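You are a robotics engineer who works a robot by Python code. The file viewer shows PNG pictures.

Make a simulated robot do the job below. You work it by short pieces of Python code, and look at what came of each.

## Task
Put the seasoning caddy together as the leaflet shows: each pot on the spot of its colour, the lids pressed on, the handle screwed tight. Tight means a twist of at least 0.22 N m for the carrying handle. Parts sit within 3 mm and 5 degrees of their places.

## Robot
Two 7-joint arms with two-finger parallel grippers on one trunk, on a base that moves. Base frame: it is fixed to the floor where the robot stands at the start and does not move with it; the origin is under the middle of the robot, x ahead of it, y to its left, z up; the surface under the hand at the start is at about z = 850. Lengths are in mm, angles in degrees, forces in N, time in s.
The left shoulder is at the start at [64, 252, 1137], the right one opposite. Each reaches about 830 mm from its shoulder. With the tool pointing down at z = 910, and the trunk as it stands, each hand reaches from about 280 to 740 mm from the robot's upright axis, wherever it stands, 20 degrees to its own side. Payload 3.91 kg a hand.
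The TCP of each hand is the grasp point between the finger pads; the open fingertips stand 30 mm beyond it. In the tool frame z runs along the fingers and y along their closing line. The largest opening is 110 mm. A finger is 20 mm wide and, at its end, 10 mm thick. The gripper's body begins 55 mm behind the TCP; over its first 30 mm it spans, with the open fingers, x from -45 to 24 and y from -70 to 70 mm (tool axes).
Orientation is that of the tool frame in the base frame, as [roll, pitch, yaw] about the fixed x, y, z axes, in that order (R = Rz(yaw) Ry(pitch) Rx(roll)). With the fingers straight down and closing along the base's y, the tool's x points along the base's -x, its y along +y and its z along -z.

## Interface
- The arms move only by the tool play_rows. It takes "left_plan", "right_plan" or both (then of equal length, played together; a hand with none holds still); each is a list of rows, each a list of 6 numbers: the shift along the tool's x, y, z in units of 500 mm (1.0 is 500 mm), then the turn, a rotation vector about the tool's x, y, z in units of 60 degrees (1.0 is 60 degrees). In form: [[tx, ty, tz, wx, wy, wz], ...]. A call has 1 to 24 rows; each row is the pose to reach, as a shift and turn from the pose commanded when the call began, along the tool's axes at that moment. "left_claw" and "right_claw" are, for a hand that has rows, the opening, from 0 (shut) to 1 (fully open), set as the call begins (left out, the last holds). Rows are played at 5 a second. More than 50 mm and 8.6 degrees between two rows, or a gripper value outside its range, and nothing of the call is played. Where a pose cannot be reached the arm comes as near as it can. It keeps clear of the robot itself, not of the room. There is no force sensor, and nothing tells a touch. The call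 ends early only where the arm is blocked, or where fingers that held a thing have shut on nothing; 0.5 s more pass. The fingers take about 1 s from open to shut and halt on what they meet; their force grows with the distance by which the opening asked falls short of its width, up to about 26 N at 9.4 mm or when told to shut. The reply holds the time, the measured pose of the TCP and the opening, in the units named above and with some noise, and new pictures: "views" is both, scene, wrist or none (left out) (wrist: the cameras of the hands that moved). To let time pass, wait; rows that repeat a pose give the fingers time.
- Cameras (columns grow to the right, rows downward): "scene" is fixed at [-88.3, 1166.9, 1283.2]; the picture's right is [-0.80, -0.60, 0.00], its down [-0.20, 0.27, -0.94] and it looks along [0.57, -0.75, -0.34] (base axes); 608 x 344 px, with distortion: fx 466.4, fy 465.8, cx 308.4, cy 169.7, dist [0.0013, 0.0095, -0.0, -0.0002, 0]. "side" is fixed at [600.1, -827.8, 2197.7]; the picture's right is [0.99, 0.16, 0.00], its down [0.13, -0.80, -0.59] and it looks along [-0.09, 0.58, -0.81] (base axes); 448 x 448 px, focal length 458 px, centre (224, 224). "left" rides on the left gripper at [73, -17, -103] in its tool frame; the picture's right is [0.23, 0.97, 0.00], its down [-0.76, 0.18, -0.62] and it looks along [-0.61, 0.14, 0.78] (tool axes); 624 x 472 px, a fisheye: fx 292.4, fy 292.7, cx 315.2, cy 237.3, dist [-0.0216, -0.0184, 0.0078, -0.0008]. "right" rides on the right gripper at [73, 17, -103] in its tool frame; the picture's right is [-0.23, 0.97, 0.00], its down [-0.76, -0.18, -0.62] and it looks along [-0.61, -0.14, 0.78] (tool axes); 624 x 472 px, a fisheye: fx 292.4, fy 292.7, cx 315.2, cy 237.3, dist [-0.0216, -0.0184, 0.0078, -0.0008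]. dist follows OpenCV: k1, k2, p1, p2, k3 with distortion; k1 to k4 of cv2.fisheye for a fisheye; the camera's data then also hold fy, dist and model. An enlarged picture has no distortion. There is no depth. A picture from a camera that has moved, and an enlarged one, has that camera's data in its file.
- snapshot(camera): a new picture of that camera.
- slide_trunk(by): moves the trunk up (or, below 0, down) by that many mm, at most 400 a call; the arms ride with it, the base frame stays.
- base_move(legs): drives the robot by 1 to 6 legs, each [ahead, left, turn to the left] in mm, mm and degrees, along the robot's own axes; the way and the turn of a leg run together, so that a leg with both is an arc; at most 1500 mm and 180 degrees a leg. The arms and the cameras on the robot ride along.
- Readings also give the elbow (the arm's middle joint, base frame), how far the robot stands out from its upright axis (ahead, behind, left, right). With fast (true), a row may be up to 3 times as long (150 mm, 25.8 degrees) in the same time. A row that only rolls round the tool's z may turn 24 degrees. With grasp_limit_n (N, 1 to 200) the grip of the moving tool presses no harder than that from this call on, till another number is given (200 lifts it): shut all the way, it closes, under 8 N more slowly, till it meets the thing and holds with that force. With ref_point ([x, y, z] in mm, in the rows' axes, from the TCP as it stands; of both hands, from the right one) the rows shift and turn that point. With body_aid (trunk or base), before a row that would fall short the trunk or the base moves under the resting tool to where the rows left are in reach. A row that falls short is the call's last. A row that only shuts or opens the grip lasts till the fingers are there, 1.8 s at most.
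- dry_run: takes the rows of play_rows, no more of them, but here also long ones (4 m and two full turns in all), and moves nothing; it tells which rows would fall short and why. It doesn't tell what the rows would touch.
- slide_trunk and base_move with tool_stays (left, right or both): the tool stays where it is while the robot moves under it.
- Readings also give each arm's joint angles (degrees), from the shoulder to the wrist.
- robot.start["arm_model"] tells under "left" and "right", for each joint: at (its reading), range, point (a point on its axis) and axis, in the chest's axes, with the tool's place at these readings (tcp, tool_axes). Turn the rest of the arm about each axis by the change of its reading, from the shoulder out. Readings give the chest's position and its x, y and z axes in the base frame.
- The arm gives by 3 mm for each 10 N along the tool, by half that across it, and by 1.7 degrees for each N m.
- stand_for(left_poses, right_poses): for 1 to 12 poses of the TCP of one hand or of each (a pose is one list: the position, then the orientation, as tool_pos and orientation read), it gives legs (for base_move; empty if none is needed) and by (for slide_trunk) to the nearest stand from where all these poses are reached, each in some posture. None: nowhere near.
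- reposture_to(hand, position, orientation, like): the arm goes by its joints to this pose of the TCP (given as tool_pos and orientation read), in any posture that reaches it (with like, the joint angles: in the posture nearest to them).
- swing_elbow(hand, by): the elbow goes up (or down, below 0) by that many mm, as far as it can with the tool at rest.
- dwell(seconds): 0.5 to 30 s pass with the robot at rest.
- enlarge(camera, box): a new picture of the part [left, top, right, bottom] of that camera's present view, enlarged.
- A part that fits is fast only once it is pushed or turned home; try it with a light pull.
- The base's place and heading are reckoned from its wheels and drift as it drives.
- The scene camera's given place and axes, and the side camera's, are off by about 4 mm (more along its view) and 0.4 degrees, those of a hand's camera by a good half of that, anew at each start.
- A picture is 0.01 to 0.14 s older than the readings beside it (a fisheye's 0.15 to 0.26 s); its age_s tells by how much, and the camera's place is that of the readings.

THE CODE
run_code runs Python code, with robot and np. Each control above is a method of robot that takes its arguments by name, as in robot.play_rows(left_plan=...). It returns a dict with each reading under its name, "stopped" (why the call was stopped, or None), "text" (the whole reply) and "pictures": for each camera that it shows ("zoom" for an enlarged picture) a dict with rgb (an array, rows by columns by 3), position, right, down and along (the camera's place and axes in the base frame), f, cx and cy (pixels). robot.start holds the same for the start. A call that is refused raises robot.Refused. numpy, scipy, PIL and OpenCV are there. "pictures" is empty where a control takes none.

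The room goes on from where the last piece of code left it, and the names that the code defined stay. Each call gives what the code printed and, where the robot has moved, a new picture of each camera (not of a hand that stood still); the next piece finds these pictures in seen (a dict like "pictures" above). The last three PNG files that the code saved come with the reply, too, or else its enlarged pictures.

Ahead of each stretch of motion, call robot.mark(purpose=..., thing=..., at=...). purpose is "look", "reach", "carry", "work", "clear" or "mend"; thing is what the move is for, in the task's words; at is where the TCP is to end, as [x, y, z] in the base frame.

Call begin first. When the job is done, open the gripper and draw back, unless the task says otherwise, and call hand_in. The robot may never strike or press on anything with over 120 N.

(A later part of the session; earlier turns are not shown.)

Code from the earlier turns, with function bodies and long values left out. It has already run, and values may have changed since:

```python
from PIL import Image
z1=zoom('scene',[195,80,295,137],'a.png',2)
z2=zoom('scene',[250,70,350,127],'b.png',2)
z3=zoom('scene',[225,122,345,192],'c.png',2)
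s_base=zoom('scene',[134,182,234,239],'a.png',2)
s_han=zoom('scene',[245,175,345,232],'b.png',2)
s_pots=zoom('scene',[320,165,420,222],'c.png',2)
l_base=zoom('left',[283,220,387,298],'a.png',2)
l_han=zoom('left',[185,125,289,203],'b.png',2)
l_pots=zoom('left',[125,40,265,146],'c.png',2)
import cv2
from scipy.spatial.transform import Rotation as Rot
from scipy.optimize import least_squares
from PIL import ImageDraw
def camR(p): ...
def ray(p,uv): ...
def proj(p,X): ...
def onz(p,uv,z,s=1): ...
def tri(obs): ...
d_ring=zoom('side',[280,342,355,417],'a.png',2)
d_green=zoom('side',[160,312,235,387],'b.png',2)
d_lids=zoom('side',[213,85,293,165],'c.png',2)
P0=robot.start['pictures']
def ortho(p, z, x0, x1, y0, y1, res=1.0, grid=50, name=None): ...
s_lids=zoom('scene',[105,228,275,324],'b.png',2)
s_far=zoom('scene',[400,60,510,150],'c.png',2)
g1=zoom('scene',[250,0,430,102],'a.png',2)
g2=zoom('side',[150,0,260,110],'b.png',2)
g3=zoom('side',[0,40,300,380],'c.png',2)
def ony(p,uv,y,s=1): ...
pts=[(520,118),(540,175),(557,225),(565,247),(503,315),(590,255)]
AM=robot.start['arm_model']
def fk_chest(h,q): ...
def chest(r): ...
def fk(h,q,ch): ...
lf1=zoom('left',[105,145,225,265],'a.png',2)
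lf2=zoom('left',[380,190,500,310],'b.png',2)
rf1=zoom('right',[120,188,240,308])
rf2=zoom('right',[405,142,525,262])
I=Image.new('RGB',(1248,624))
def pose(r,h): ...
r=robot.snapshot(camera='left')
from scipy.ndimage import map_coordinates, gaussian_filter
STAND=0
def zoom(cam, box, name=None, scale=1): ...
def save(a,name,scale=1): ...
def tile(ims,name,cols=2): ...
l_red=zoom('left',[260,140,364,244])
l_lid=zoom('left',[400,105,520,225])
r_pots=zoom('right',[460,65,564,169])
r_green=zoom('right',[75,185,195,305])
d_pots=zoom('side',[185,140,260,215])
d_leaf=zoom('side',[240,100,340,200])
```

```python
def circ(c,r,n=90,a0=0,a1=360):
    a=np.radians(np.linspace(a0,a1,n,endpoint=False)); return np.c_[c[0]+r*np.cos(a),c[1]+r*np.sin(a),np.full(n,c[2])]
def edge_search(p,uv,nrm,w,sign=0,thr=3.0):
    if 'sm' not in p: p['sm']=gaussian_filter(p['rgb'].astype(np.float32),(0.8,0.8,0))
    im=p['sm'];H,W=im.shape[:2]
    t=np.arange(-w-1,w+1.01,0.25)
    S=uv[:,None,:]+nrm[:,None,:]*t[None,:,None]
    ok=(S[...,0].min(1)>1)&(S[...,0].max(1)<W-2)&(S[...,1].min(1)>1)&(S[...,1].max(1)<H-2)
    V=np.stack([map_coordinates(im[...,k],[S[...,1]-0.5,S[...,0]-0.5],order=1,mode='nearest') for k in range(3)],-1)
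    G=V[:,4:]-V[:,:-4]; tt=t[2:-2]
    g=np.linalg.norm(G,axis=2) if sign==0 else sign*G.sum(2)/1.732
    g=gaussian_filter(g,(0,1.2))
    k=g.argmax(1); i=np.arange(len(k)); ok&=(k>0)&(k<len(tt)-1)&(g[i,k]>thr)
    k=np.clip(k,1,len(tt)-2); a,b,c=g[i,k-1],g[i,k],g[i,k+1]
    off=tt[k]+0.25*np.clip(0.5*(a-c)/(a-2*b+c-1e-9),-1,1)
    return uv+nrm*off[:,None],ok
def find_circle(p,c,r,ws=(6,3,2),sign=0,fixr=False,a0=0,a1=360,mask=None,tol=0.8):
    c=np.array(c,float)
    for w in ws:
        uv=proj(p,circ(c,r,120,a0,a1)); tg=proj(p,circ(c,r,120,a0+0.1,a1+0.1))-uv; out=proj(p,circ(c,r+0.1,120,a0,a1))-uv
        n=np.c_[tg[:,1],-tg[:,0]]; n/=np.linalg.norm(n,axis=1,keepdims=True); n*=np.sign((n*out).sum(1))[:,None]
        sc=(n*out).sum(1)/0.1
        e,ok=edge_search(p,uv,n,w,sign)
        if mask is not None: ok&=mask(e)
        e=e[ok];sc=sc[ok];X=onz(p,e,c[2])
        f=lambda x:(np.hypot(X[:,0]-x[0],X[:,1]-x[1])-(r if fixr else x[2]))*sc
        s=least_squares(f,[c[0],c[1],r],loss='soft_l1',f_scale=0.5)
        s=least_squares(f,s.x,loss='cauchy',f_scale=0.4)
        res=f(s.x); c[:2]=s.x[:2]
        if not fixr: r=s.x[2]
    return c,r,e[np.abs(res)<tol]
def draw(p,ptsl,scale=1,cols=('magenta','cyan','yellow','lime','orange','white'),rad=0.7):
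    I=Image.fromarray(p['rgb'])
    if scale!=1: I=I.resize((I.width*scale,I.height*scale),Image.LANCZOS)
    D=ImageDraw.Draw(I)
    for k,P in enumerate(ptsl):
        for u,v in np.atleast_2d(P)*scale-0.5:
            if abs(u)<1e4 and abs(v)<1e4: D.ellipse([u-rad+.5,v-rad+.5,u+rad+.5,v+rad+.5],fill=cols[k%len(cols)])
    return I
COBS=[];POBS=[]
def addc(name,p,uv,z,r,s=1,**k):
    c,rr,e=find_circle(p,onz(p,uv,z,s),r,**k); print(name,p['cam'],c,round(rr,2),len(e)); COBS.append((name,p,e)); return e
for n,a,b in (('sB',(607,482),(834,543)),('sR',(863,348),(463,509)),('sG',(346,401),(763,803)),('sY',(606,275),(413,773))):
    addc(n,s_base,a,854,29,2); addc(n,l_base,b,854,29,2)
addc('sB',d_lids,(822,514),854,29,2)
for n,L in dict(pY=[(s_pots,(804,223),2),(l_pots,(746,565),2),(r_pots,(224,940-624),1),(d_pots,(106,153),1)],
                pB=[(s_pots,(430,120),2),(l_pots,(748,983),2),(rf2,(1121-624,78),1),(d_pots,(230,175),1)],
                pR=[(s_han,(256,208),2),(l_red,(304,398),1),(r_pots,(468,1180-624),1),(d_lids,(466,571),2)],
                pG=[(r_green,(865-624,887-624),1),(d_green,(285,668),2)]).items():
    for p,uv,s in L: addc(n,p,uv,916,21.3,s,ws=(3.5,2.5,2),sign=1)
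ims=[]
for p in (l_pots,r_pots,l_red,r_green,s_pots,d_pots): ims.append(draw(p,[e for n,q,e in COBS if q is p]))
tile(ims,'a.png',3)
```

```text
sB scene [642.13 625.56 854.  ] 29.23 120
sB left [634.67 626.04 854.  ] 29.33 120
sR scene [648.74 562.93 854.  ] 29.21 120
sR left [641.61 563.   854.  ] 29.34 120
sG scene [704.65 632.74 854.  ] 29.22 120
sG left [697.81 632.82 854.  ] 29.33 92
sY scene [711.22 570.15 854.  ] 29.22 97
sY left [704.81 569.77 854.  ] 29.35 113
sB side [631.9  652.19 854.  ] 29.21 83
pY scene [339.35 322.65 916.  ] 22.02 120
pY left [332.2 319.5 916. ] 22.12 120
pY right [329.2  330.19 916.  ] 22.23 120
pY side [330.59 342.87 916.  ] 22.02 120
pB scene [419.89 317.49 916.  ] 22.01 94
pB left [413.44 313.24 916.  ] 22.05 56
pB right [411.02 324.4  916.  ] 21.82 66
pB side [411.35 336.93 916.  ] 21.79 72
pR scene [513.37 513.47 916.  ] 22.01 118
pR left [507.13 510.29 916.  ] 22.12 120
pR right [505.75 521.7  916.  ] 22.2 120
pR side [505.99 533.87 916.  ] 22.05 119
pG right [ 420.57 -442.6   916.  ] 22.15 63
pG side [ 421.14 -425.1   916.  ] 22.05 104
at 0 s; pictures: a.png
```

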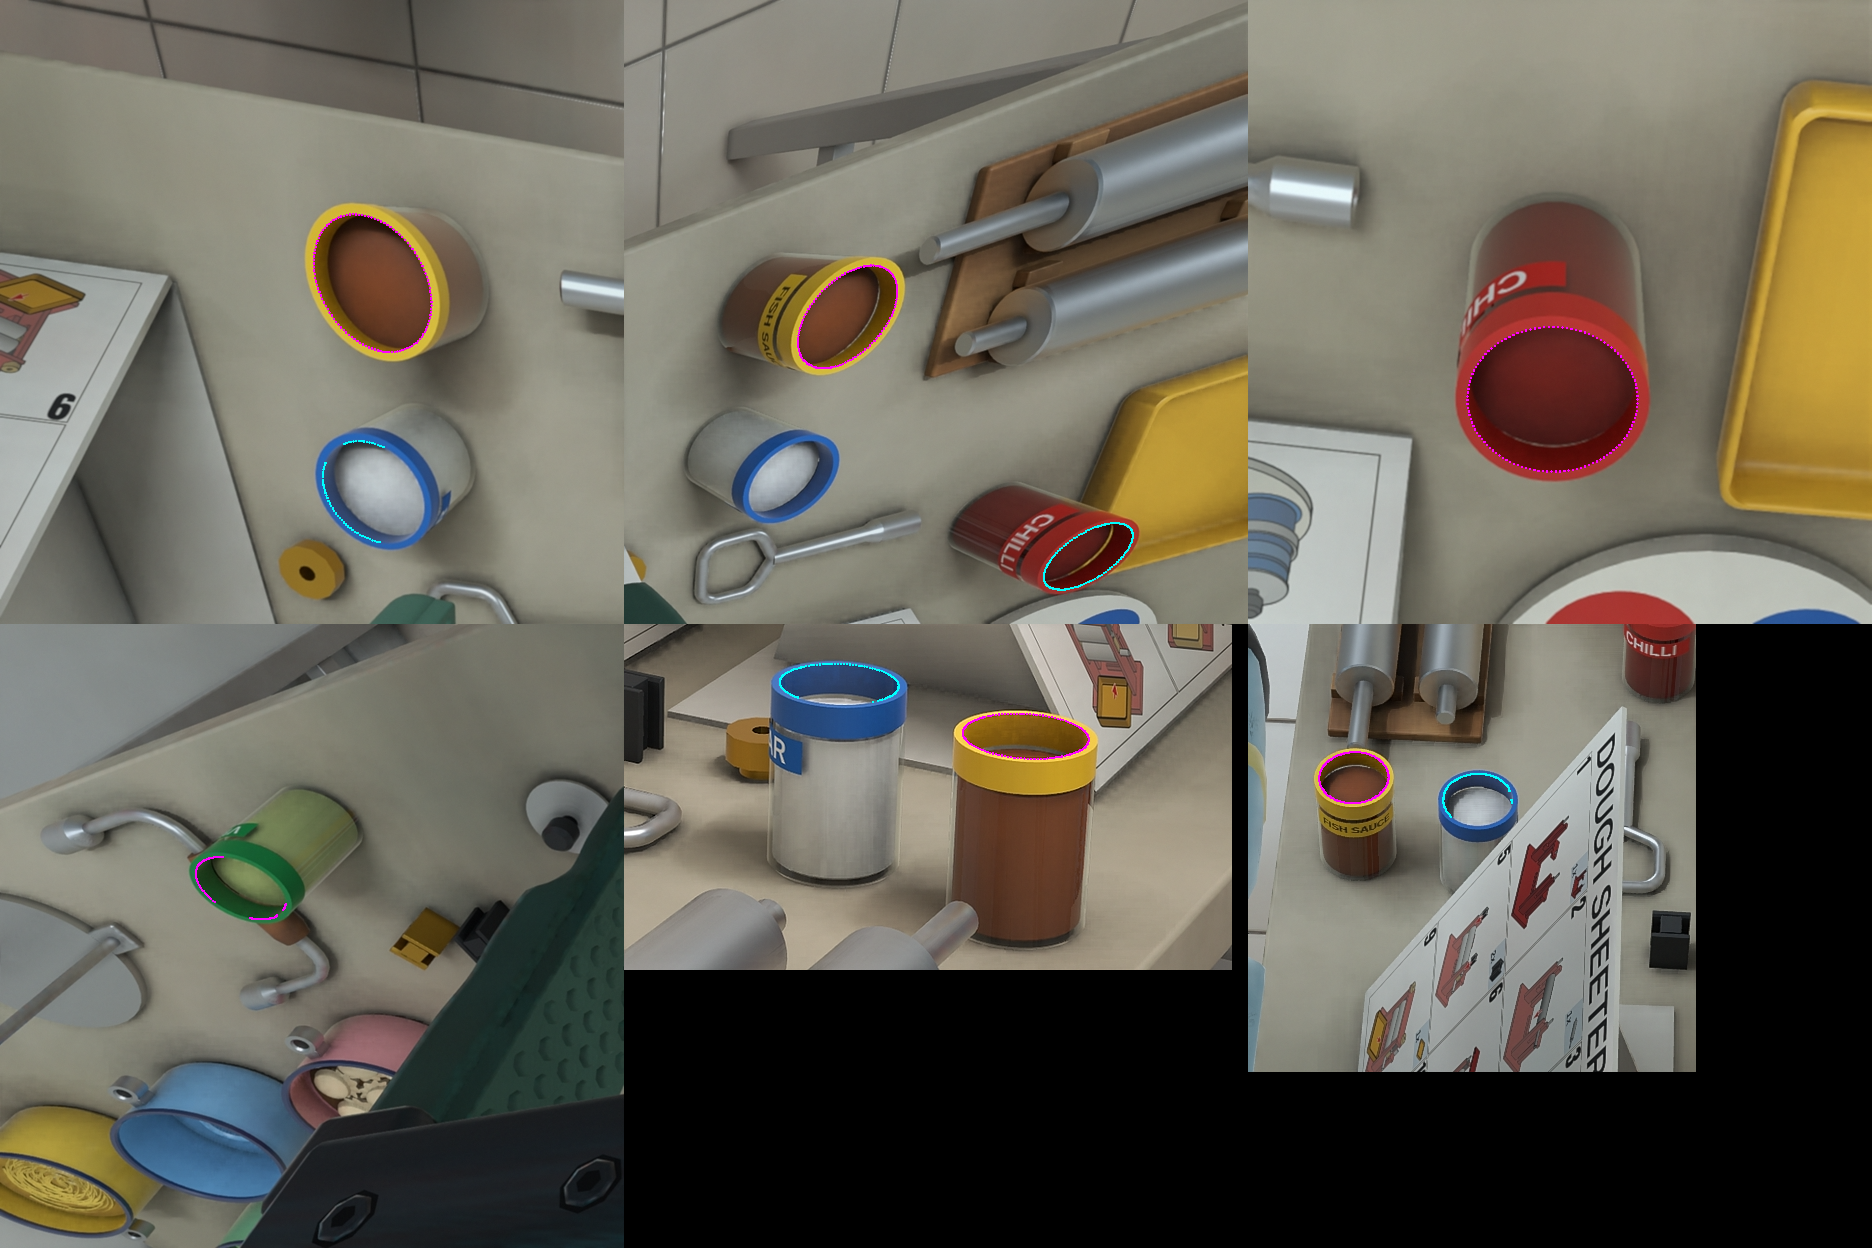

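```python
import time
NOM={}
for h,sy in (('left',-1),('right',1)):
    pos=np.array([73,17*sy,-103.]); NOM[h]=[pos,None]
# nominal axes (mean of both hands, mirrored)
al=np.array([-0.6072,0.1400,0.7821]);al/=np.linalg.norm(al); ri=np.array([al[1],-al[0],0]);ri/=np.linalg.norm(ri); NOM['left'][1]=np.array([ri,np.cross(al,ri),al])
al=al*[1,-1,1]; ri=np.array([al[1],-al[0],0]);ri/=np.linalg.norm(ri); NOM['right'][1]=np.array([ri,np.cross(al,ri),al])
PAR={};PRI={}
def setp(k,v,sig=None):
    PAR[k]=np.array(v,float).reshape(-1)
    if sig is not None: PRI[k]=(PAR[k].copy(),np.array(sig,float))
for c in ('scene','side'): setp('cam_'+c,np.zeros(6),[4,4,8,.4,.4,.4])
for c in ('left','right'): setp('cam_'+c,np.zeros(6),[2.4,2.4,4,.25,.25,.25])
def rv(d): return cv2.Rodrigues(np.radians(np.array(d,float)))[0]
STC={0:np.zeros(3)}
def standT(k):
    if k==0: return np.eye(3),np.zeros(3)
    s=PAR['stand_%d'%k];R=rv(s[3:]);c=STC[k]; return R,c-R@c+s[:3]
def vkey(p): return 'view_%s_%d_%.1f_%.1f_%.1f'%((p['cam'],p['stand'])+tuple(p['position']))
def cal(p,view=True):
    q=dict(p);d=PAR['cam_'+p['cam']];A=camR(p);pos=p['position']+d[:3]@A;A=rv(d[3:]).T@A
    if p['cam'] in('left','right'):
        k=vkey(p)
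        if view and k in PAR: v=PAR[k];pos=pos+v[:3];A=A@rv(v[3:]).T
        R,t=standT(p['stand']);pos=R@pos+t;A=A@R.T
    q['position']=pos;q['right'],q['down'],q['along']=A;return q
def intool(p):
    q=dict(p);d=PAR['cam_'+p['cam']];pos,A=NOM[p['cam']];q['position']=pos+d[:3]@A;q['right'],q['down'],q['along']=rv(d[3:]).T@A;return q
FACT=[]  # (tag,keys,fn)
def camkeys(p):
    ks=['cam_'+p['cam']]
    if p['cam'] in('left','right'):
        k=vkey(p)
        if k not in PAR: setp(k,np.zeros(6),[.35,.35,.35,.07,.07,.07])
        ks.append(k)
        if p['stand']: ks.append('stand_%d'%p['stand'])
    return ks
def f_point(name,p,uv,s=1,sig=1.0,init=None):
    uv=np.array(uv,float)/s
    if name not in PAR: setp(name,init)
    FACT.append((name+':'+p['cam'],camkeys(p)+[name],lambda:(proj(cal(p),PAR[name])[0]-uv)/sig))
def circ_res(q,e,c,r):
    X=onz(q,e,c[2]);a=np.arctan2(X[:,1]-c[1],X[:,0]-c[0])
    P=lambda a:proj(q,np.c_[c[0]+r*np.cos(a),c[1]+r*np.sin(a),np.full(len(a),c[2])])
    u=P(a);t=P(a+1e-3)-u;t/=np.linalg.norm(t,axis=1,keepdims=True);d=e-u
    return d[:,0]*t[:,1]-d[:,1]*t[:,0]
def f_circle(name,zk,rk,p,e,sig=1.5,init=None):
    if name not in PAR: setp(name,init if init is not None else onz(cal(p),e,PAR[zk][0]).mean(0)[:2])
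    e=e[::3]
    FACT.append((name+':'+p['cam'],camkeys(p)+[name,zk,rk],lambda:circ_res(cal(p),e,np.r_[PAR[name],PAR[zk]],PAR[rk][0])/sig))
def solve(it=6,show=True):
    global COV,IDX
    keys=list(PAR);IDX={};n=0
    for k in keys: IDX[k]=slice(n,n+len(PAR[k]));n+=len(PAR[k])
    for _ in range(it):
        H=np.eye(n)*1e-7;g=np.zeros(n)
        for k,(m,s) in PRI.items():
            if k in IDX: i=IDX[k];H[i,i]+=np.diag(np.ones(len(m))/s**2);g[i]+=(PAR[k]-m)/s**2
        for tag,ks,fn in FACT:
            r=fn();J=[];ii=[]
            for k in ks:
                for j in range(len(PAR[k])):
                    PAR[k][j]+=1e-3;J.append((fn()-r)/1e-3);PAR[k][j]-=1e-3;ii.append(IDX[k].start+j)
            J=np.array(J).T;w=1/np.sqrt(1+(r/2.5)**2)
            H[np.ix_(ii,ii)]+=J.T@(J*w[:,None]);g[ii]+=J.T@(r*w)
        d=-np.linalg.solve(H,g)
        for k in keys: PAR[k]+=d[IDX[k]]
        if np.abs(d).max()<0.01: break
    COV=np.linalg.inv(H)
    if show: print('big residuals',[(t,round(float(np.sqrt((f()**2).mean())),1)) for t,k,f in FACT if np.sqrt((f()**2).mean())>1.2])
def show(*pre):
    for k in PAR:
        if any(k.startswith(a) for a in pre) or (not pre and not k.startswith('view')): print(k,PAR[k],'+-',np.sqrt(np.diag(COV)[IDX[k]]))
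setp('z_base',854);setp('r_spot',29.2);setp('z_pot',916);setp('r_in',22)
for n,p,e in COBS: f_circle(n,*(('z_base','r_spot') if n[0]=='s' else ('z_pot','r_in')),p,e)
f_point('stud',s_base,(578,74),2,init=[672,599,911]);f_point('stud',l_base,(637,910),2)
f_point('k1',s_lids,(993,417),2,init=[350,745,880]);f_point('k1',l_lid,(932-624,266));f_point('k1',d_lids,(130,197),2)
f_point('k2',s_lids,(539,251),2,init=[480,755,880]);f_point('k2',lf2,(608,251),2);f_point('k2',d_lids,(466,208),2)
f_point('k3',s_lids,(179,145),2,init=[595,770,880]);f_point('k3',d_lids,(755,203),2)
f_point('k4',d_green,(549,136),2,init=[455,-280,880]);f_point('k4',rf1,(345,180))
f_point('nut',s_pots,(274,212),2,init=[450,260,860]);f_point('nut',l_pots,(614,1146),2)
f_point('leafTL',z1,(3,64),2,init=[722,507,1113],sig=2);f_point('leafTL',d_leaf,(793-448,27),sig=1.5)
f_point('leafTL',g1,(0,0),2,sig=1e6)
f_point('leafTR',g1,(322,441),2,init=[762,90,1113],sig=1.5);f_point('leafTR',d_leaf,(826-448,437),sig=1.5)
f_point('doughTL',g1,(630,535),2,init=[508,236,1113],sig=1.5);f_point('doughTL',d_pots,(377,83),sig=1.5)
f_point('doughBL',l_pots,(336,550),2,init=[360,210,850],sig=1.5);f_point('doughBL',d_pots,(117,369),sig=1.5)
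f_point('leafBL',l_red,(164,438),init=[570,490,850],sig=1.0);f_point('leafBL',d_lids,(623,789),2,sig=1.5);f_point('leafBL',s_han,(108,415),2,sig=2)
setp('fing',[10,0,30],[0.5,0.3,0.3])
def f_finger(p,uv,s,sx,sy,w,sig=2.0):
    uv=np.array(uv,float)/s
    FACT.append(('fing:'+p['cam'],['cam_'+p['cam'],'fing'],lambda:(proj(intool(p),[sx*PAR['fing'][0],sy*(w/2+PAR['fing'][1]),PAR['fing'][2]])[0]-uv)/sig))
f_finger(lf1,(1083,322),2,1,-1,110);f_finger(lf1,(1088,568),2,-1,-1,110);f_finger(lf2,(267,174),2,1,1,110);f_finger(lf2,(151,402),2,-1,1,110)
f_finger(rf1,(493,96),1,1,-1,110);f_finger(rf1,(551,207),1,-1,-1,110);f_finger(rf2,(61,162),1,1,1,110);f_finger(rf2,(61,285),1,-1,1,110)
t=time.time();solve();print(time.time()-t);show()
```

```text
big residuals [('k2:left', 1.3)]
0.2628343105316162
cam_scene [ 5.18  3.05 -0.98  0.19  0.11  0.12] +- [1.69 1.41 2.05 0.07 0.1  0.04]
cam_side [-1.29  0.63  3.09 -0.29 -0.09 -0.08] +- [2.55 2.66 3.52 0.09 0.09 0.09]
cam_left [ 3.28 -0.14  0.08  0.09  0.19  0.15] +- [0.39 0.38 0.85 0.1  0.12 0.08]
cam_right [ 0.59  0.42  4.29  0.04  0.06 -0.02] +- [0.28 0.45 0.83 0.14 0.08 0.08]
z_base [860.28] +- [1.21]
r_spot [28.87] +- [0.08]
z_pot [919.28] +- [1.12]
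r_in [21.85] +- [0.05]
sB [627.55 628.39] +- [1.23 1.06]
sR [634.14 566.3 ] +- [1.24 0.96]
sG [689.63 635.04] +- [1.39 1.13]
sY [696.22 572.94] +- [1.4  1.04]
pY [329.87 325.88] +- [0.67 0.48]
pB [410.17 319.86] +- [0.76 0.49]
pR [503.24 514.5 ] +- [0.9  0.71]
pG [ 420.51 -433.44] +- [1.27 1.63]
stud [661.88 600.48 917.06] +- [1.34 1.02 1.19]
k1 [346.77 741.19 879.25] +- [0.91 1.19 1.23]
k2 [476.04 755.69 879.32] +- [1.05 1.26 1.23]
k3 [586.31 776.8  879.82] +- [1.35 1.38 1.29]
k4 [ 452.23 -276.35  877.66] +- [1.26 1.29 1.37]
nut [482.46 258.27 864.99] +- [1.18 1.06 1.4 ]
leafTL [ 718.03  496.95 1112.87] +- [1.62 1.45 1.15]
leafTR [ 758.6    81.96 1112.26] +- [1.68 1.63 1.53]
doughTL [ 507.13  226.68 1112.05] +- [1.15 1.36 1.3 ]
doughBL [356.54 208.51 852.41] +- [0.93 0.86 1.64]
leafBL [568.12 483.84 851.58] +- [1.19 0.84 1.41]
fing [ 9.5   0.09 29.96] +- [0.12 0.28 0.3 ]
at 0 s; pictures: none, as the robot has not moved
```

```python
def axial(p,uv,xy,s=1):
    # point on the vertical plane through xy that faces the camera -> (lateral offset, z)
    q=cal(p);d=ray(q,np.array(uv,float)/s);n=np.r_[np.array(xy[:2])-q['position'][:2],0];n/=np.linalg.norm(n)
    t=((np.r_[xy[:2],0]-q['position'])@n)/(d@n);X=q['position']+d*t[:,None]
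    return np.c_[(X[:,:2]-xy[:2])@np.array([n[1],-n[0]]),X[:,2]]
C=PAR['stud']
print('stud sides',axial(s_base,[(557,100),(604,100),(564,182),(612,178)],C,2))
print('square top corners',axial(s_base,[(542,188),(638,177)],C,2),'shoulder',axial(s_base,[(541,240),(649,230)],C,2),'foot',axial(s_base,[(553,378),(659,372)],C,2))
print('square (left cam)',onz(cal(l_base),[(600,791),(671,797),(589,836)],897,2))
print('pot',axial(s_pots,[(660,224),(947,226),(660,290),(943,290),(644,570),(924,580)],PAR['pY'],2))
print('lid',axial(s_lids,[(965,419),(1023,415),(950,438),(1037,432),(953,480),(1039,474),(975,507),(1021,504),(872,545),(1125,515)],PAR['k1'],2))
c,r,e=find_circle(cal(s_base),np.r_[C[:2],860.3],82);print('base',c,r,len(e))
rings=[]
for uv in [(311,282),(567,311),(309,539),(572,570)]:
    c,r,e=find_circle(cal(d_ring),onz(cal(d_ring),uv,862,2),26,sign=1,ws=(3,2)); c2,r2,e2=find_circle(cal(d_ring),c,29.5,sign=-1,ws=(3,2)); print(c,r,len(e),c2,r2,len(e2)); rings.append(c2)
rings=np.array(rings);print(rings.mean(0))
print('hub',onz(cal(d_ring),[(392,373),(485,383),(486,470),(393,461),(411,391),(467,397),(468,452),(412,447)],862,2))
print('handle',onz(cal(l_han),[(1112,760),(964,745),(533,686),(330,477),(330,531),(380,772),(380,826),(750,676),(743,747),(1040,697),(1028,806)],855,2))
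print('handle top',onz(cal(rf2),[(971-624,222),(988-624,220)],853))
print('wall',onz(cal(d_ring),[(773,5),(860,890),(786,5),(870,890)],849,2))
print('table',onz(cal(P0['side']),[(200.3,97.7),(322,102),(152.5,447)],849))
# wrist housing
p,R,P,A=fk('left',robot.start['left_joint angles'],chest(robot.start))
def cyl(c,a,r,ts,n=36):
    a=a/np.linalg.norm(a);e1=np.cross(a,[0.13,0.2,1]);e1/=np.linalg.norm(e1);e2=np.cross(a,e1);an=np.linspace(0,2*np.pi,n,endpoint=False)
    return np.vstack([c+a*t+r*(np.cos(an)[:,None]*e1+np.sin(an)[:,None]*e2) for t in ts])
def box(c,R,lo,hi,n=12):
    out=[]
    for ax in range(3):
        o=[k for k in range(3) if k!=ax]
        for a in (lo[o[0]],hi[o[0]]):
            for b in (lo[o[1]],hi[o[1]]):
                X=np.zeros((n,3));X[:,ax]=np.linspace(lo[ax],hi[ax],n);X[:,o[0]]=a;X[:,o[1]]=b;out.append(X)
    return c+np.vstack(out)@R.T
fa=(P[4]-P[5]);fa/=np.linalg.norm(fa);F=np.array([fa,A[5],np.cross(fa,A[5])]).T
M=[cyl(P[5],A[5],32,(-33,33)),box(P[5],F,(60,-55,-55),(110,55,55)),box(p,R,(-24,-62,-100),(24,62,-55)),box(p,R,(-45,-22,-100),(-24,22,-70)),cyl(p,R[:,2],33,(-100,-130)),box(p+R@NOM['left'][0],R@NOM['left'][1].T,(-12,-12,-26),(12,12,0),5)]
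draw(g2,[proj(cal(g2),m) for m in M],2,rad=1.3).save('a.png'); draw(g1,[proj(cal(g1),m) for m in M],2,rad=1.3).save('b.png')
```

```text
stud sides [[ -4.05 912.77]
 [  3.75 911.87]
 [ -4.26 897.45]
 [  3.8  897.23]]
square top corners [[ -8.02 896.77]
 [  8.17 896.89]] shoulder [[ -9.07 887.09]
 [  9.16 886.73]] foot [[ -9.45 860.79]
 [  8.54 859.57]]
square (left cam) [[656.74 594.   897.  ]
 [655.49 605.61 897.  ]
 [667.28 595.05 897.  ]]
pot [[-24.89 917.43]
 [ 24.87 920.4 ]
 [-24.31 904.89]
 [ 24.93 908.32]
 [-24.68 850.29]
 [ 25.05 852.3 ]]
lid [[ -5.89 879.2 ]
 [  6.22 878.88]
 [ -9.24 874.9 ]
 [  8.96 874.4 ]
 [ -9.14 864.5 ]
 [  8.93 863.98]
 [ -4.88 857.28]
 [  4.82 856.93]
 [-26.91 850.28]
 [ 26.76 851.67]]
base [661.29 601.07 860.3 ] 79.96144150959543 114
[ 764.42 -352.34  862.  ] 26.105842066063058 107 [ 764.59 -351.63  862.  ] 29.50672412061217 119
[ 826.61 -349.38  862.  ] 26.095169608127655 113 [ 826.83 -348.66  862.  ] 29.50803051844753 119
[ 767.49 -414.57  862.  ] 26.14704143110068 107 [ 767.53 -413.81  862.  ] 29.52521150753638 118
[ 829.51 -411.51  862.  ] 26.08206990086007 111 [ 829.76 -410.86  862.  ] 29.53911336405213 119
[ 797.18 -381.24  862.  ]
hub [[ 785.13 -371.26  862.  ]
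 [ 807.52 -370.08  862.  ]
 [ 808.57 -391.01  862.  ]
 [ 786.4  -392.44  862.  ]
 [ 789.89 -374.89  862.  ]
 [ 803.35 -374.18  862.  ]
 [ 804.13 -387.39  862.  ]
 [ 790.76 -388.35  862.  ]]
handle [[490.23 454.31 855.  ]
 [492.93 431.57 855.  ]
 [498.14 366.2  855.  ]
 [471.76 336.45 855.  ]
 [480.1  336.33 855.  ]
 [518.08 343.35 855.  ]
 [527.57 343.3  855.  ]
 [488.99 398.42 855.  ]
 [501.03 398.2  855.  ]
 [482.37 442.02 855.  ]
 [500.98 442.56 855.  ]]
handle top [[499.23 314.93 853.  ]
 [499.99 322.74 853.  ]]
wall [[ 878.33 -257.19  849.  ]
 [ 900.2  -469.83  849.  ]
 [ 881.6  -256.66  849.  ]
 [ 902.5  -469.46  849.  ]]
table [[ 227.05  793.87  849.  ]
 [ 768.44  851.66  849.  ]
 [ 372.56 -633.64  849.  ]]
at 0 s; pictures: a.png, b.png
```

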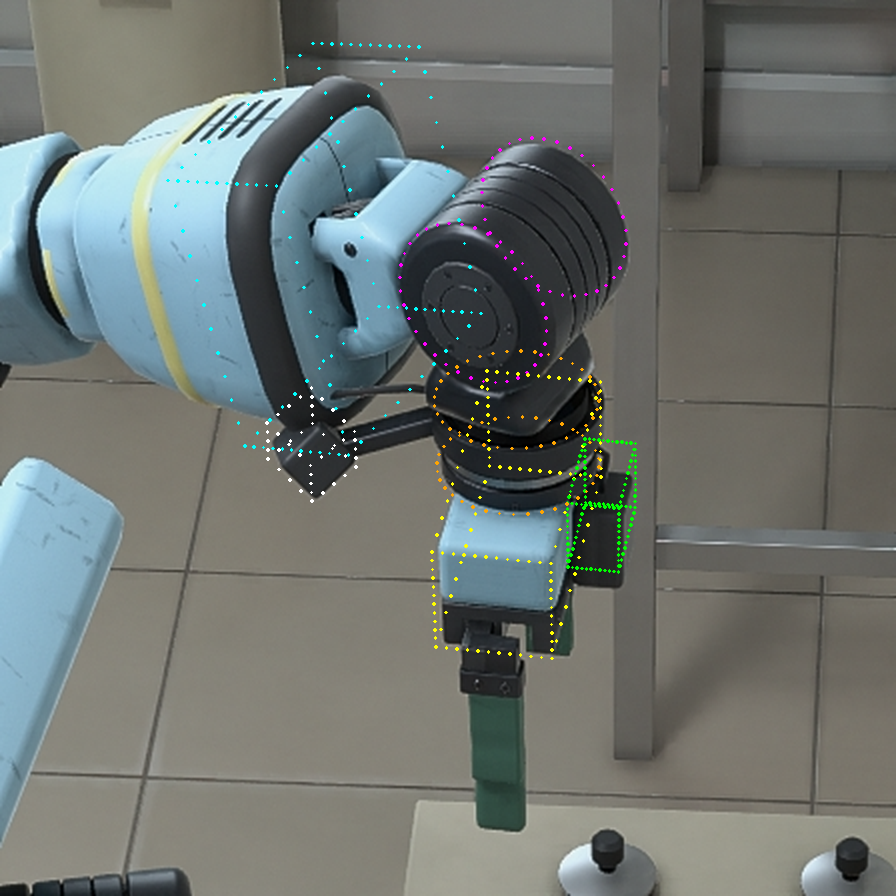

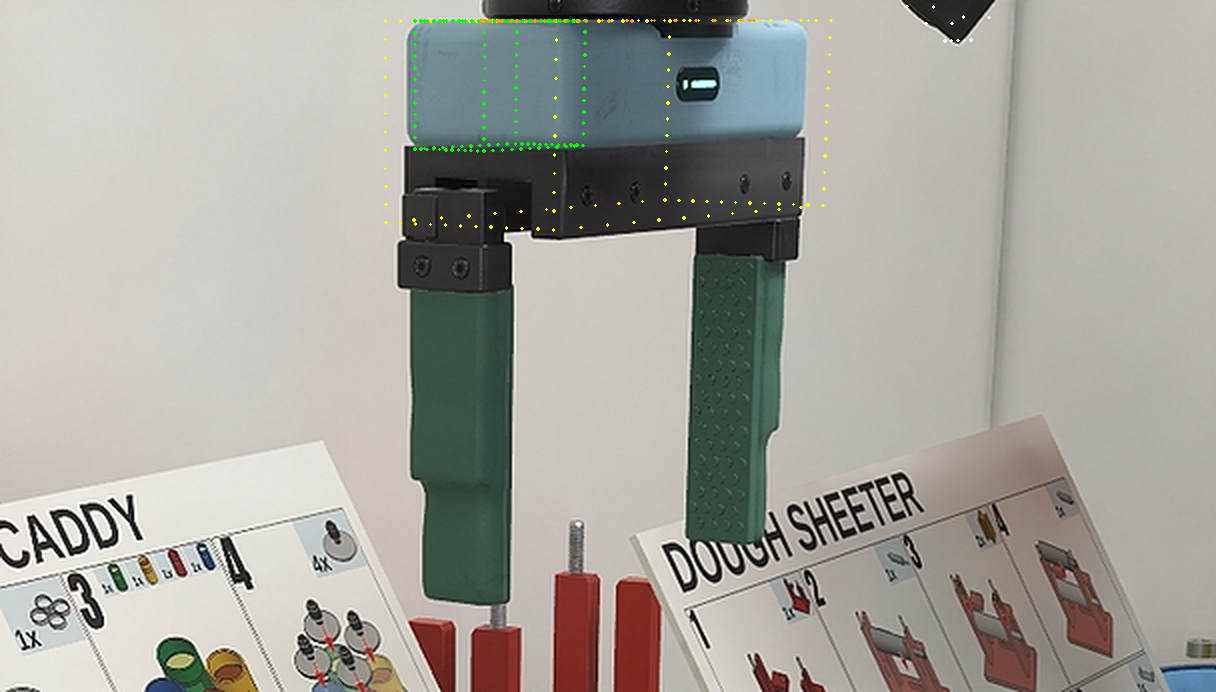

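```python
print('handle end',tri([(cal(s_han),(547,446),2),(cal(l_han),(1115,762),2)]))
ims=[draw(s_pots,[proj(cal(s_pots),np.vstack([circ(np.r_[PAR[k],z],24.5,60) for k in('pY','pB')])) for z in (840,843,846,849)],2,rad=0.8)]
zb=zoom('scene',[140,205,200,239])
ims.append(draw(zb,[proj(cal(zb),circ(np.r_[661.6,600.8,z],80,90)) for z in (860.3,850,843)],2,rad=0.8))
tile(ims,'a.png',1)
a=(np.clip(zb['rgb']/110.,0,1)**0.6*255).astype(np.uint8);save(a,'b.png',2)
zl=zoom('scene',[215,280,275,320]);a=(np.clip(zl['rgb']/180.,0,1)**0.6*255).astype(np.uint8);save(a,'c.png',2)
```

```text
handle end (array([489.8 , 454.88, 856.45]), [0.06, 0.06])
at 0 s; pictures: a.png, b.png, c.png
```

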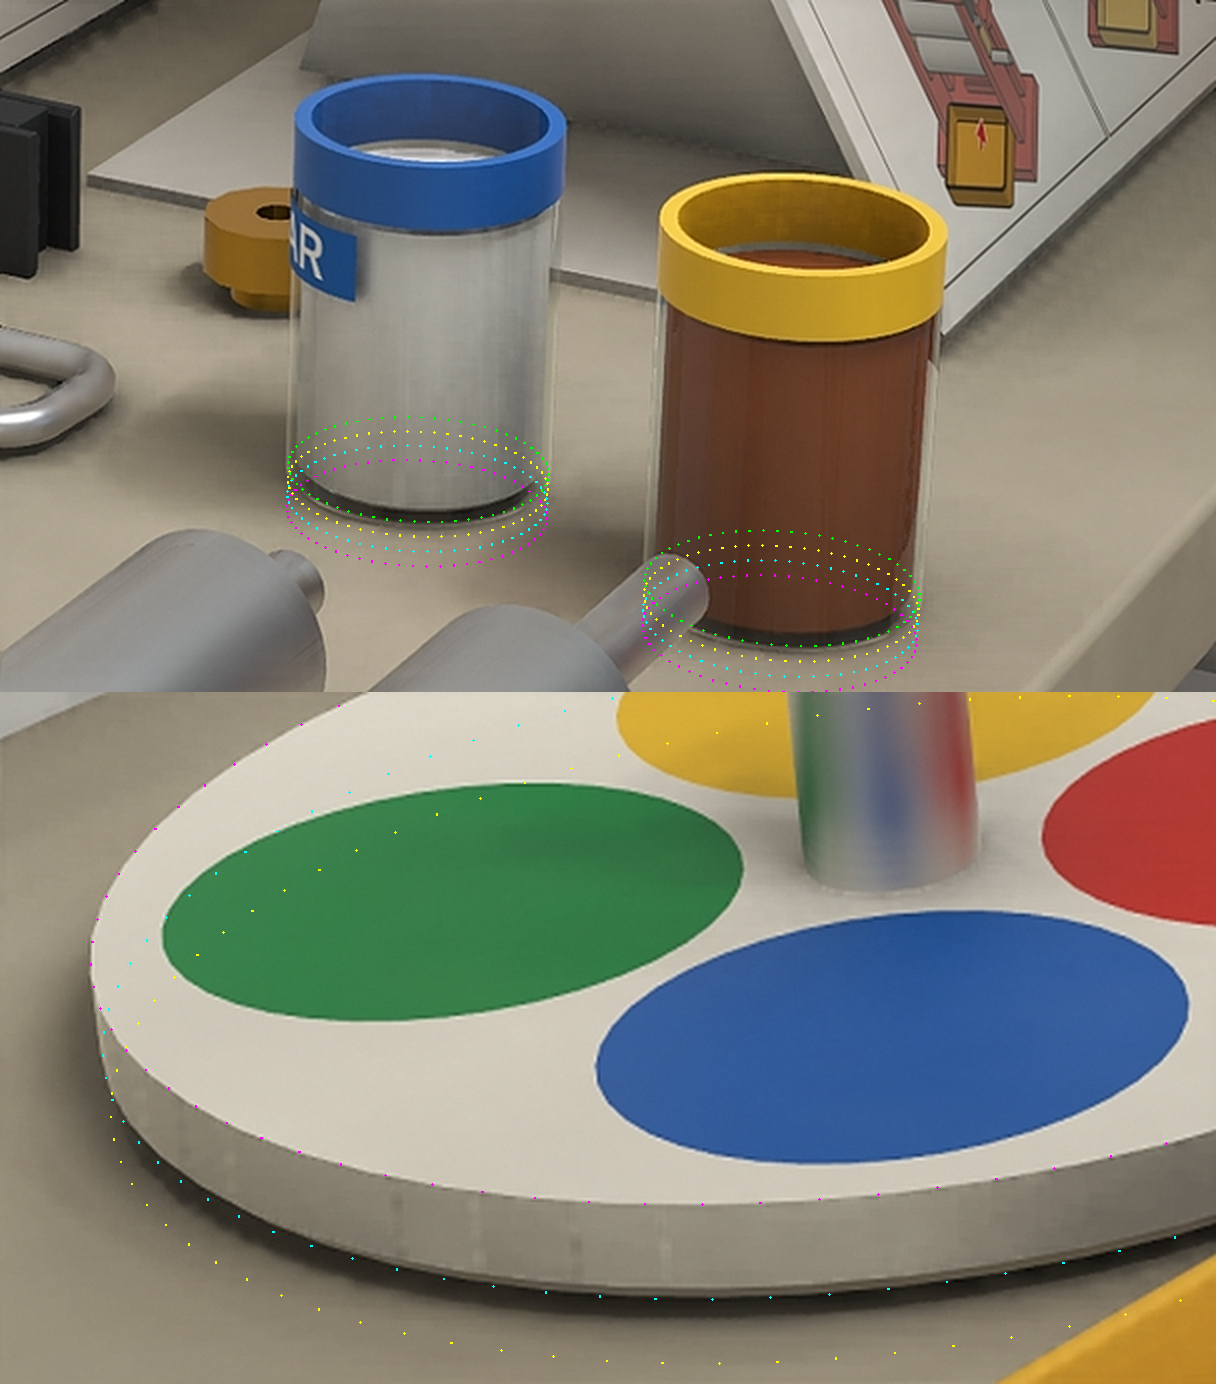

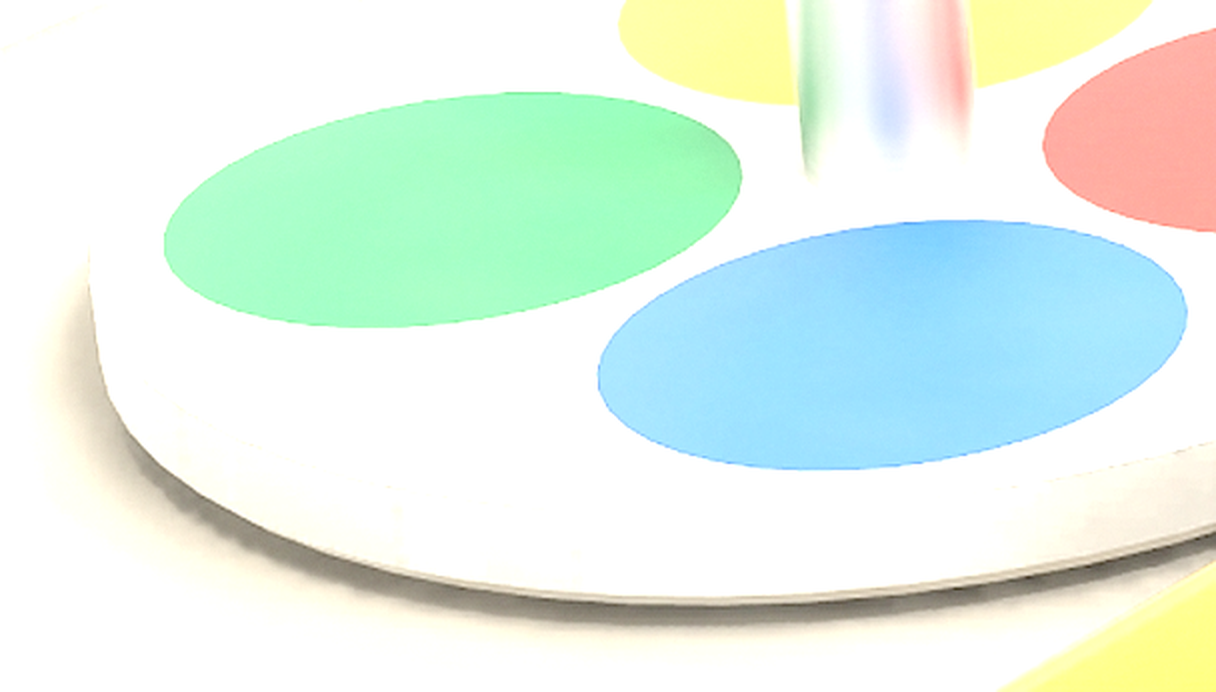

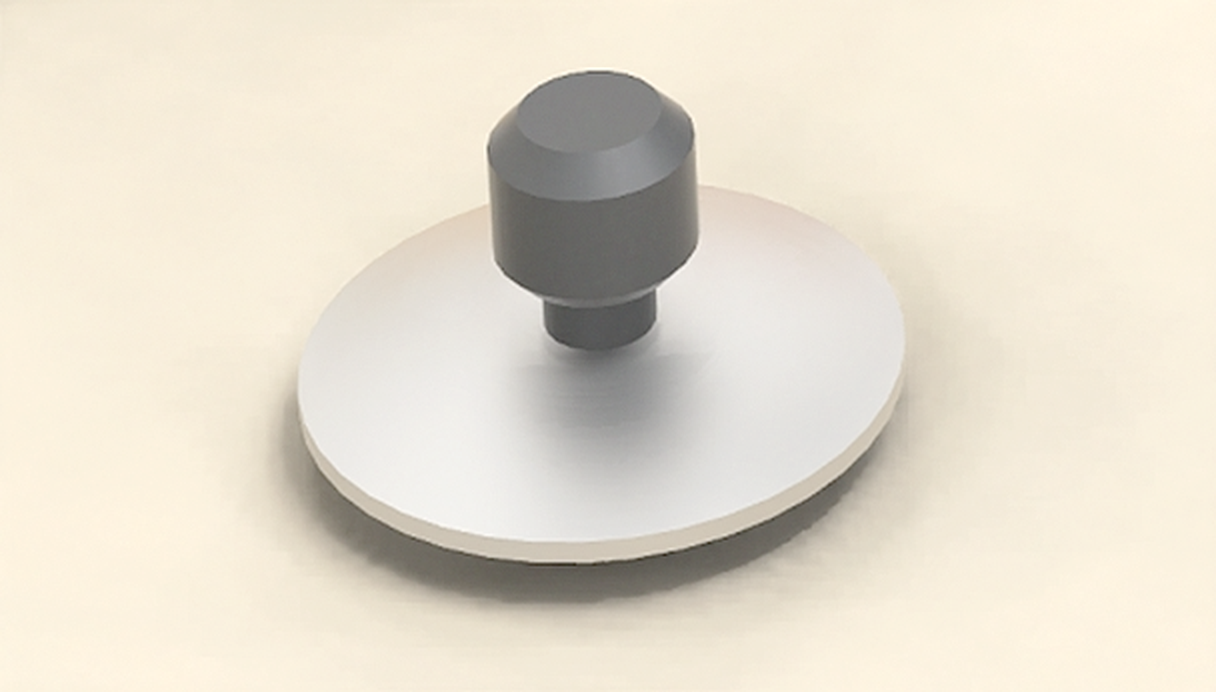

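```python
from scipy.spatial.transform import Slerp
TA=np.radians(5.8);RT=rv([0,0,5.8])
def W(u,v,z=0): return RT@np.array([u,v,z],float)
def TF(X): return np.array(X,float)@RT
print('right wall foot',TF(onz(cal(P0['scene']),[(520,283),(440,259),(545,290)],0)))
print('table far corner',TF(onz(cal(s_far),(1032,375),848,2)))
print('rod tops',axial(s_far,[(764,35),(826,6)],onz(cal(s_far),(750,425),850,2),2),TF(onz(cal(s_far),(750,425),850,2)))
for k in ('stud','k1','k2','k3','k4','leafTL','leafTR','leafBL','doughTL','doughBL'): print(k,TF(PAR[k]))
def down(yaw): return Rot.from_euler('xyz',[180,0,yaw],degrees=True).as_matrix()
CUR=dict(robot.start)
def upd(r):
    for k,v in r.items():
        if k not in('pictures','text'): CUR[k]=v
    return r
def wpose(h,r=None):
    p,R=pose(r or CUR,h);S,t=standT(STAND);return S@p+t,S@R
def toO(p): S,t=standT(STAND);return S.T@(np.array(p,float)-t)
def eul(R): return Rot.from_matrix(R).as_euler('xyz',degrees=True)
def make_path(p0,R0,wps,vmax=45,wmax=8.0,blend=60,acc=14,vend=None,nmin=1):
    # wps: list of (pos,R or None); returns sampled poses, rounded corners, eased speed
    Ps=[np.array(p0,float)]+[np.array(w[0],float) for w in wps];Rs=[R0]+[w[1] for w in wps]
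    L=np.r_[0,np.cumsum([np.linalg.norm(b-a)+1e-3 for a,b in zip(Ps,Ps[1:])])]
    if Rs[-1] is None: Rs[-1]=[r for r in Rs if r is not None][-1]
    kn=[i for i,r in enumerate(Rs) if r is not None];sl=Slerp(L[kn],Rot.from_matrix([Rs[i] for i in kn]))
    s=np.unique(np.concatenate([np.linspace(a,b,200) for a,b in zip(L,L[1:])]))
    lin=lambda s:np.stack([np.interp(s,L,[p[k] for p in Ps]) for k in range(3)],-1)
    X=lin(s)
    for i in range(1,len(Ps)-1):
        bl=blend[i-1] if np.ndim(blend) else blend
        b0=min(bl,(L[i]-L[i-1])*(1 if i==1 else .5));b1=min(bl,(L[i+1]-L[i])*(1 if i==len(Ps)-2 else .5))
        m=(s>L[i]-b0)&(s<L[i]+b1);t=((s[m]-L[i]+b0)/(b0+b1))[:,None]
        X[m]=(1-t)**2*lin(L[i]-b0)+2*t*(1-t)*Ps[i]+t**2*lin(L[i]+b1)
    Q=sl(s);dw=np.degrees((Q[:-1].inv()*Q[1:]).magnitude());dx=np.linalg.norm(np.diff(X,axis=0),axis=1)
    e=np.r_[0,np.cumsum(np.maximum(dx,dw*vmax/wmax)+1e-9)];em=(e[1:]+e[:-1])/2
    v=np.minimum(vmax,np.minimum(np.sqrt(2*acc*em),np.sqrt(2*(vend or acc)*(e[-1]-em))));T=np.r_[0,np.cumsum(np.diff(e)/v)]
    n=max(nmin,int(np.ceil(T[-1])));ts=np.linspace(0,T[-1],n+1)[1:];ss=np.clip(np.interp(ts,T,s),0,L[-1])
    return [(np.array([np.interp(a,s,X[:,k]) for k in range(3)]),sl(a).as_matrix()) for a in ss]
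def to_rows(p0,R0,path): return [[float(x) for x in np.r_[R0.T@(p-p0)/500,np.degrees(Rot.from_matrix(R0.T@R).as_rotvec())/60]] for p,R in path]
def wchest(r=None):
    c,Cm=chest(r or CUR);S,t=standT(STAND);return S@c+t,S@Cm
def chest_at(u,v,hd):
    c,Cm=chest(robot.start);R=rv([0,0,5.8+hd]);return W(u,v)+R@c,R@Cm
def ik(h,q,p,R,ch,it=40):
    q=np.array(q,float);lo,hi=np.array(AM[h]['range']).T
    for _ in range(it):
        pp,RR,P,A=fk(h,q,ch);e=np.r_[p-pp,200*Rot.from_matrix(R@RR.T).as_rotvec()]
        if np.linalg.norm(e)<0.2: break
        J=np.vstack([np.cross(A,pp-P).T,200*A.T]);w=np.clip(np.minimum(q-lo,hi-q)/15,0.05,1)
        d=np.degrees(w*(J.T@np.linalg.solve((J*w)@J.T+25*np.eye(6),e)));d*=min(1,6/np.abs(d).max());q=np.clip(q+d,lo+1,hi-1)
    return q,np.linalg.norm(e)
def body_pts(h,q,ch,w=60):
    p,R,P,A=fk(h,q,ch);fa=P[4]-P[5];fa/=np.linalg.norm(fa)
    return dict(wrist=cyl(P[5],A[5],32,(-33,0,33),16),fore=np.vstack([cyl(P[5],fa,66,(68,90,110),16),cyl(P[5],fa,45,(160,210,260),12)]),elbow=cyl(P[3],A[3],48,(-45,45),12),upper=cyl(P[1],P[3]-P[1],50,(80,160,240),12),
      body=np.vstack([box(p,R,(-22,-max(56,w/2+15),-100),(22,max(56,w/2+15),-52),7),box(p,R,(-45,-22,-95),(-22,22,-62),4)]),cam=box(p+R@NOM[h][0],R@NOM[h][1].T,(-12,-12,-26),(12,12,0),3),
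      fing=np.vstack([box(p,R,(-10,w/2,-52),(10,w/2+13,30),5),box(p,R,(-10,-w/2-13,-52),(10,-w/2,30),5)]))
def d_board(X,u0,u1,v0,v1):
    T=TF(X);a=np.array([u0,850.]);b=np.array([u1,1113.]);Y=T[:,[0,2]];t=np.clip((Y-a)@(b-a)/((b-a)@(b-a)),0,1)
    d=np.maximum(np.linalg.norm(Y-a-t[:,None]*(b-a),axis=1)-4,0);return np.hypot(d,np.maximum(0,np.maximum(T[:,1]-v1,v0-T[:,1])))
def clear(h,q,ch,w=60):
    out=[]
    for k,X in body_pts(h,q,ch,w).items():
        out+=[(d_board(X,616,767,3,423).min(),k,'leaf'),(d_board(X,378,530,-246,174).min(),k,'dough'),(850-TF(X)[:,0].max(),k,'wall')]
    return min(out)
def sim(h,path,q=None,ch=None,w=60,verbose=True):
    q=CUR[h+'_joint angles'] if q is None else q;ch=ch or wchest();worst=(1e9,);err=0
    for i,(p,R) in enumerate(path):
        q,e=ik(h,q,p,R,ch);err=max(err,e);worst=min(worst,clear(h,q,ch,w)+(i,))
    if verbose: print('sim',h,'n',len(path),'err %.1f'%err,'clear %.0f'%worst[0],worst[1:],'q',q.round(),'elbow',TF(fk(h,q,ch)[2][3]).round())
    return q
for st in [(125,-640,0),(135,-600,0),(120,-580,-6)]:
    ch=chest_at(*st);q=robot.start['left_joint angles'];p,R,_,_=fk('left',q,ch)
    pa=make_path(p,R,[((775,-381,1181),None),((797,-381,990),down(137.75)),((797,-381,880),None)],blend=150)
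    sim('left',pa,q,ch,80)
```

```text
right wall foot [[  152.47 -1029.1      0.  ]
 [  549.78 -1053.39     0.  ]
 [   42.66 -1026.94     0.  ]]
table far corner [ 305.04 -995.    848.  ]
rod tops [[ -15.84 1053.12]
 [  12.36 1068.78]] [ 411.46 -775.66  850.  ]
stud [719.17 530.52 917.06]
k1 [419.9  702.35 879.25]
k2 [549.97 703.71 879.32]
k3 [661.8  713.57 879.82]
k4 [ 421.99 -320.63  877.66]
leafTL [ 764.57  421.84 1112.87]
leafTR [ 763.      4.88 1112.26]
leafBL [614.11 423.95 851.58]
doughTL [ 527.44  174.27 1112.05]
doughBL [375.78 171.41 852.41]
sim left n 18 err 100.4 clear 0 ('elbow', 'dough', 13) q [-65. 146.  82.  67.  91. -81.  -6.] elbow [ 480. -226. 1126.]
sim left n 19 err 127.8 clear 0 ('elbow', 'dough', 14) q [-65. 146.  83.  70.  90. -81.   0.] elbow [ 490. -186. 1126.]
sim left n 18 err 78.7 clear 0 ('elbow', 'dough', 14) q [-65. 146.  82.  70.  91. -80.   2.] elbow [ 517. -206. 1125.]
at 0 s; pictures: none, as the robot has not moved
```

```python
def swivel(h,q,ch):
    P=fk(h,q,ch)[2];a=P[5]-P[1];a/=np.linalg.norm(a);e=P[3]-P[1];e-=a*(e@a);up=np.array([0,0,1.])-a*a[2];up/=np.linalg.norm(up);out=np.cross(up,a)*(1 if h=='left' else -1)
    return np.degrees(np.arctan2(e@out,e@up))
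def allik(h,p,R,ch,n=60,w=60,pr=True):
    rng=np.random.default_rng(0);lo,hi=np.array(AM[h]['range']).T;S={}
    for _ in range(n):
        q,e=ik(h,lo+(hi-lo)*rng.random(7),np.array(p,float),R,ch,90)
        if e<0.5:
            sw=swivel(h,q,ch);S[(q[1]>90,q[5]>0,int(sw//20))]=(round(sw),q.round(),clear(h,q,ch,w))
    if pr:
        for k in sorted(S): print('  ',S[k][0],S[k][1],'%.0f %s %s'%S[k][2])
    return S
chA=chest_at(125,-570,-5)
print('ring');allik('left',(797,-381,880),down(137.75),chA)
print('pre');allik('left',W(560,-420,1150),down(150),chA)
chC=chest_at(95,260,0)
print('caddy');allik('left',(662,600,919),down(141),chC)
print('yellow pot');allik('left',(330,326,925),down(141),chC);
```

```text
ring
   35 [ 136.   10. -146.   68.  136.  -55.  -10.] 39 body wall
   52 [ 130.   16. -131.   68.  119.  -63.   -4.] 39 body wall
   94 [108.  23. -87.  68.  83. -86.   1.] 3 elbow dough
   145 [  84.   10.  -36.   68.   38. -112.  -13.] 12 elbow dough
   -151 [ 79. -22.  19.  68. 149. 114. 128.] 39 body wall
   35 [ 136.   10. -146.   68.  -44.   55.  170.] 39 body wall
   136 [  87.   14.  -44.   68. -133.  108.  171.] 3 elbow dough
   141 [  85.   12.  -40.   68. -138.  110.  169.] 6 elbow dough
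pre
   67 [ 165.   40. -114.  110.  126.  -88.   31.] 140 fing dough
   98 [ 132.   42.  -72.  110.  112. -111.   44.] 56 elbow dough
   102 [ 129.   41.  -68.  110.  110. -114.   45.] 41 elbow dough
   76 [ 155.   43. -102.  110.  -58.   95. -145.] 140 fing dough
   102 [ 129.   41.  -68.  110.  -70.  114. -135.] 41 elbow dough
   52 [ -2. 146.  49. 110. 135. -78.  22.] 140 fing dough
   99 [ -49.  139.  109.  110.  111. -112.   44.] 52 elbow dough
   58 [  -7.  143.   56.  110.  -48.   82. -154.] 140 fing dough
caddy
   -48 [ 137.  -22.  137.   69. -125.  -64.  -75.] 52 body leaf
   -38 [ 141.  -18.  146.   69. -135.  -60.  -71.] 52 body leaf
   40 [ 141.   22. -146.   69.  133.  -60.  -21.] 52 body leaf
   54 [ 135.   28. -131.   69.  118.  -68.  -16.] 52 body leaf
   98 [109.  34. -81.  69.  82. -92. -11.] 52 body leaf
   138 [  88.   23.  -36.   69.   46. -113.  -22.] 52 body leaf
   140 [  87.   22.  -34.   69.   44. -114.  -22.] 52 body leaf
   -140 [ 88. -19.  36.  69. 136. 114. 109.] 41 fore leaf
   -135 [ 89. -21.  41.  69. 131. 112. 107.] 40 fore leaf
   40 [ 140.   22. -146.   69.  -47.   60.  159.] 52 body leaf
   123 [  94.   29.  -52.   69. -119.  106.  164.] 52 body leaf
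   140 [  87.   22.  -34.   69. -136.  114.  158.] 52 body leaf
   79 [-59. 146.  76.  69.  97. -81. -11.] 52 body leaf
   79 [-59. 146.  77.  69. -83.  81. 169.] 52 body leaf
   86 [-63. 145.  85.  69. -88.  85. 169.] 52 body leaf
yellow pot
   51 [ 149.    6. -118.  135.   99.  -51.   73.] 95 body dough
   117 [  90.   13.  -75.  135.   76. -114.   71.] 95 body dough
   38 [ 158.   -0. -125.  135.  -75.   40. -110.] 95 body dough
   43 [ 154.    2. -122.  135.  -78.   44. -109.] 95 body dough
   79 [ 125.   14. -101.  135.  -91.   78. -105.] 95 body dough
   116 [  91.   13.  -76.  135. -103.  113. -109.] 95 body dough
at 0 s; pictures: none, as the robot has not moved
```

```python
chA=chest_at(125,-210,0)
q=robot.start['right_joint angles'];p,R,_,_=fk('right',q,chA);print(TF(p))
pa=make_path(p,R,[(W(600,-430,1195),None),((790,-381,1010),down(137.75)),((797,-381,880),None)],blend=150)
q=sim('right',pa,q,chA,80)
allik('right',(797,-381,880),down(137.75),chA,40)
for st in [(160,480,8),(130,600,0)]:
    chB=chest_at(*st);print(st)
    print('ring');allik('right',(662,600,919),down(141),chB,30)
    print('red spot');allik('right',(634,566,940),down(186),chB,30)
    print('blue pot');allik('right',(410,320,928),down(141),chB,30)
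print('lid4');allik('right',(452,-276,892),down(150),chest_at(160,480,8),30);
```

```text
[ 421.8  -178.99 1206.25]
sim right n 18 err 0.1 clear 39 ('body', 'wall', 17) q [ 104.   31.  -80.   66. -101.   89.  -98.] elbow [ 483. -607. 1080.]
   -45 [ 133.  -22.  139.   66. -126.  -61.   21.] 39 body wall
   39 [ 135.   19. -145.   66.  132.  -58.   73.] 39 body wall
   54 [ 129.   25. -130.   66.  117.  -65.   79.] 39 body wall
   100 [104.  31. -78.  66.  78. -90.  82.] 39 body wall
   151 [  82.   14.  -25.   66.   31. -113.   65.] 39 body wall
   -155 [  81.  -13.   21.   66.  153.  114. -147.] 39 body wall
   -45 [ 133.  -22.  139.   66.   54.   61. -159.] 39 body wall
   -39 [ 135.  -19.  146.   66.   47.   58. -156.] 39 body wall
   38 [ 135.   19. -146.   66.  -47.   57. -107.] 39 body wall
   41 [ 135.   20. -144.   66.  -49.   58. -106.] 39 body wall
   89 [110.  31. -91.  66. -93.  84. -97.] 39 body wall
   114 [  96.   28.  -63.   66. -114.   97. -100.] 39 body wall
   138 [  85.   20.  -38.   66. -136.  108. -108.] 39 body wall
(160, 480, 8)
ring
   41 [ 140.    0. -135.   74.  130.  -59.  106.] 30 fore leaf
   106 [105.  10. -77.  74.  76. -97. 114.] 0 fore leaf
   34 [ 143.   -3. -141.   74.  -42.   56.  -78.] 36 fore leaf
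   82 [119.  11. -98.  74. -86.  83. -64.] 4 fore leaf
   134 [  90.    3.  -52.   74. -129.  113.  -74.] 0 fore leaf
red spot
   95 [113.  19. -86.  88.  86. -93.  77.] 19 upper dough
   126 [  92.   12.  -57.   88.   63. -114.   71.] 13 fore leaf
   34 [ 150.    3. -140.   88.  -45.   53. -119.] 20 body leaf
   107 [ 104.   17.  -74.   88. -103.  102. -105.] 15 fore leaf
blue pot
(130, 600, 0)
ring
   34 [ 141.    1. -142.   71.  138.  -58.   87.] 52 body leaf
   139 [  89.    5.  -45.   71.   46. -114.   89.] 18 fore leaf
   33 [ 142.    0. -143.   70.  -41.   57.  -93.] 52 body leaf
   91 [113.  15. -90.  70. -93.  88. -79.] 21 fore leaf
   117 [  99.   11.  -65.   70. -114.  103.  -83.] 15 fore leaf
   135 [  91.    6.  -49.   70. -130.  112.  -89.] 17 fore leaf
red spot
   102 [107.  22. -77.  84.  80. -98.  60.] 20 body leaf
   127 [  92.   15.  -53.   84.   60. -114.   54.] 20 body leaf
   35 [ 148.    7. -142.   84.  -45.   55. -134.] 20 body leaf
   106 [ 105.   22.  -74.   84. -102.  100. -121.] 20 body leaf
blue pot
lid4
   -68 [ 126.   55.  104.   59. -107.  -74.  -67.] 3 fore dough
   80 [-63.  70.  78.  59.  96. -80.  -7.] 16 body dough
   100 [-36.  68.  71.  59.  78. -91.  -8.] 16 body dough
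   -118 [ 87.  52.  91.  59. 117.  99. 115.] 0 elbow dough
   -78 [118.  54. 102.  59.  83.  79. 111.] 0 elbow dough
   110 [ -25.   66.   70.   59. -110.   95.  171.] 16 body dough
   143 [   7.   61.   69.   59. -141.  109.  161.] 16 body dough
   163 [  25.   57.   72.   59. -162.  114.  152.] 16 body dough
   -14 [  -7.  117.  -69.   59. -163.  -55.  -46.] 16 body dough
   55 [ 80. 108. -89.  59. 119. -68. -11.] 16 body dough
   118 [ 163.  115. -111.   59.   63.  -99.  -11.] 16 body dough
at 0 s; pictures: none, as the robot has not moved
```

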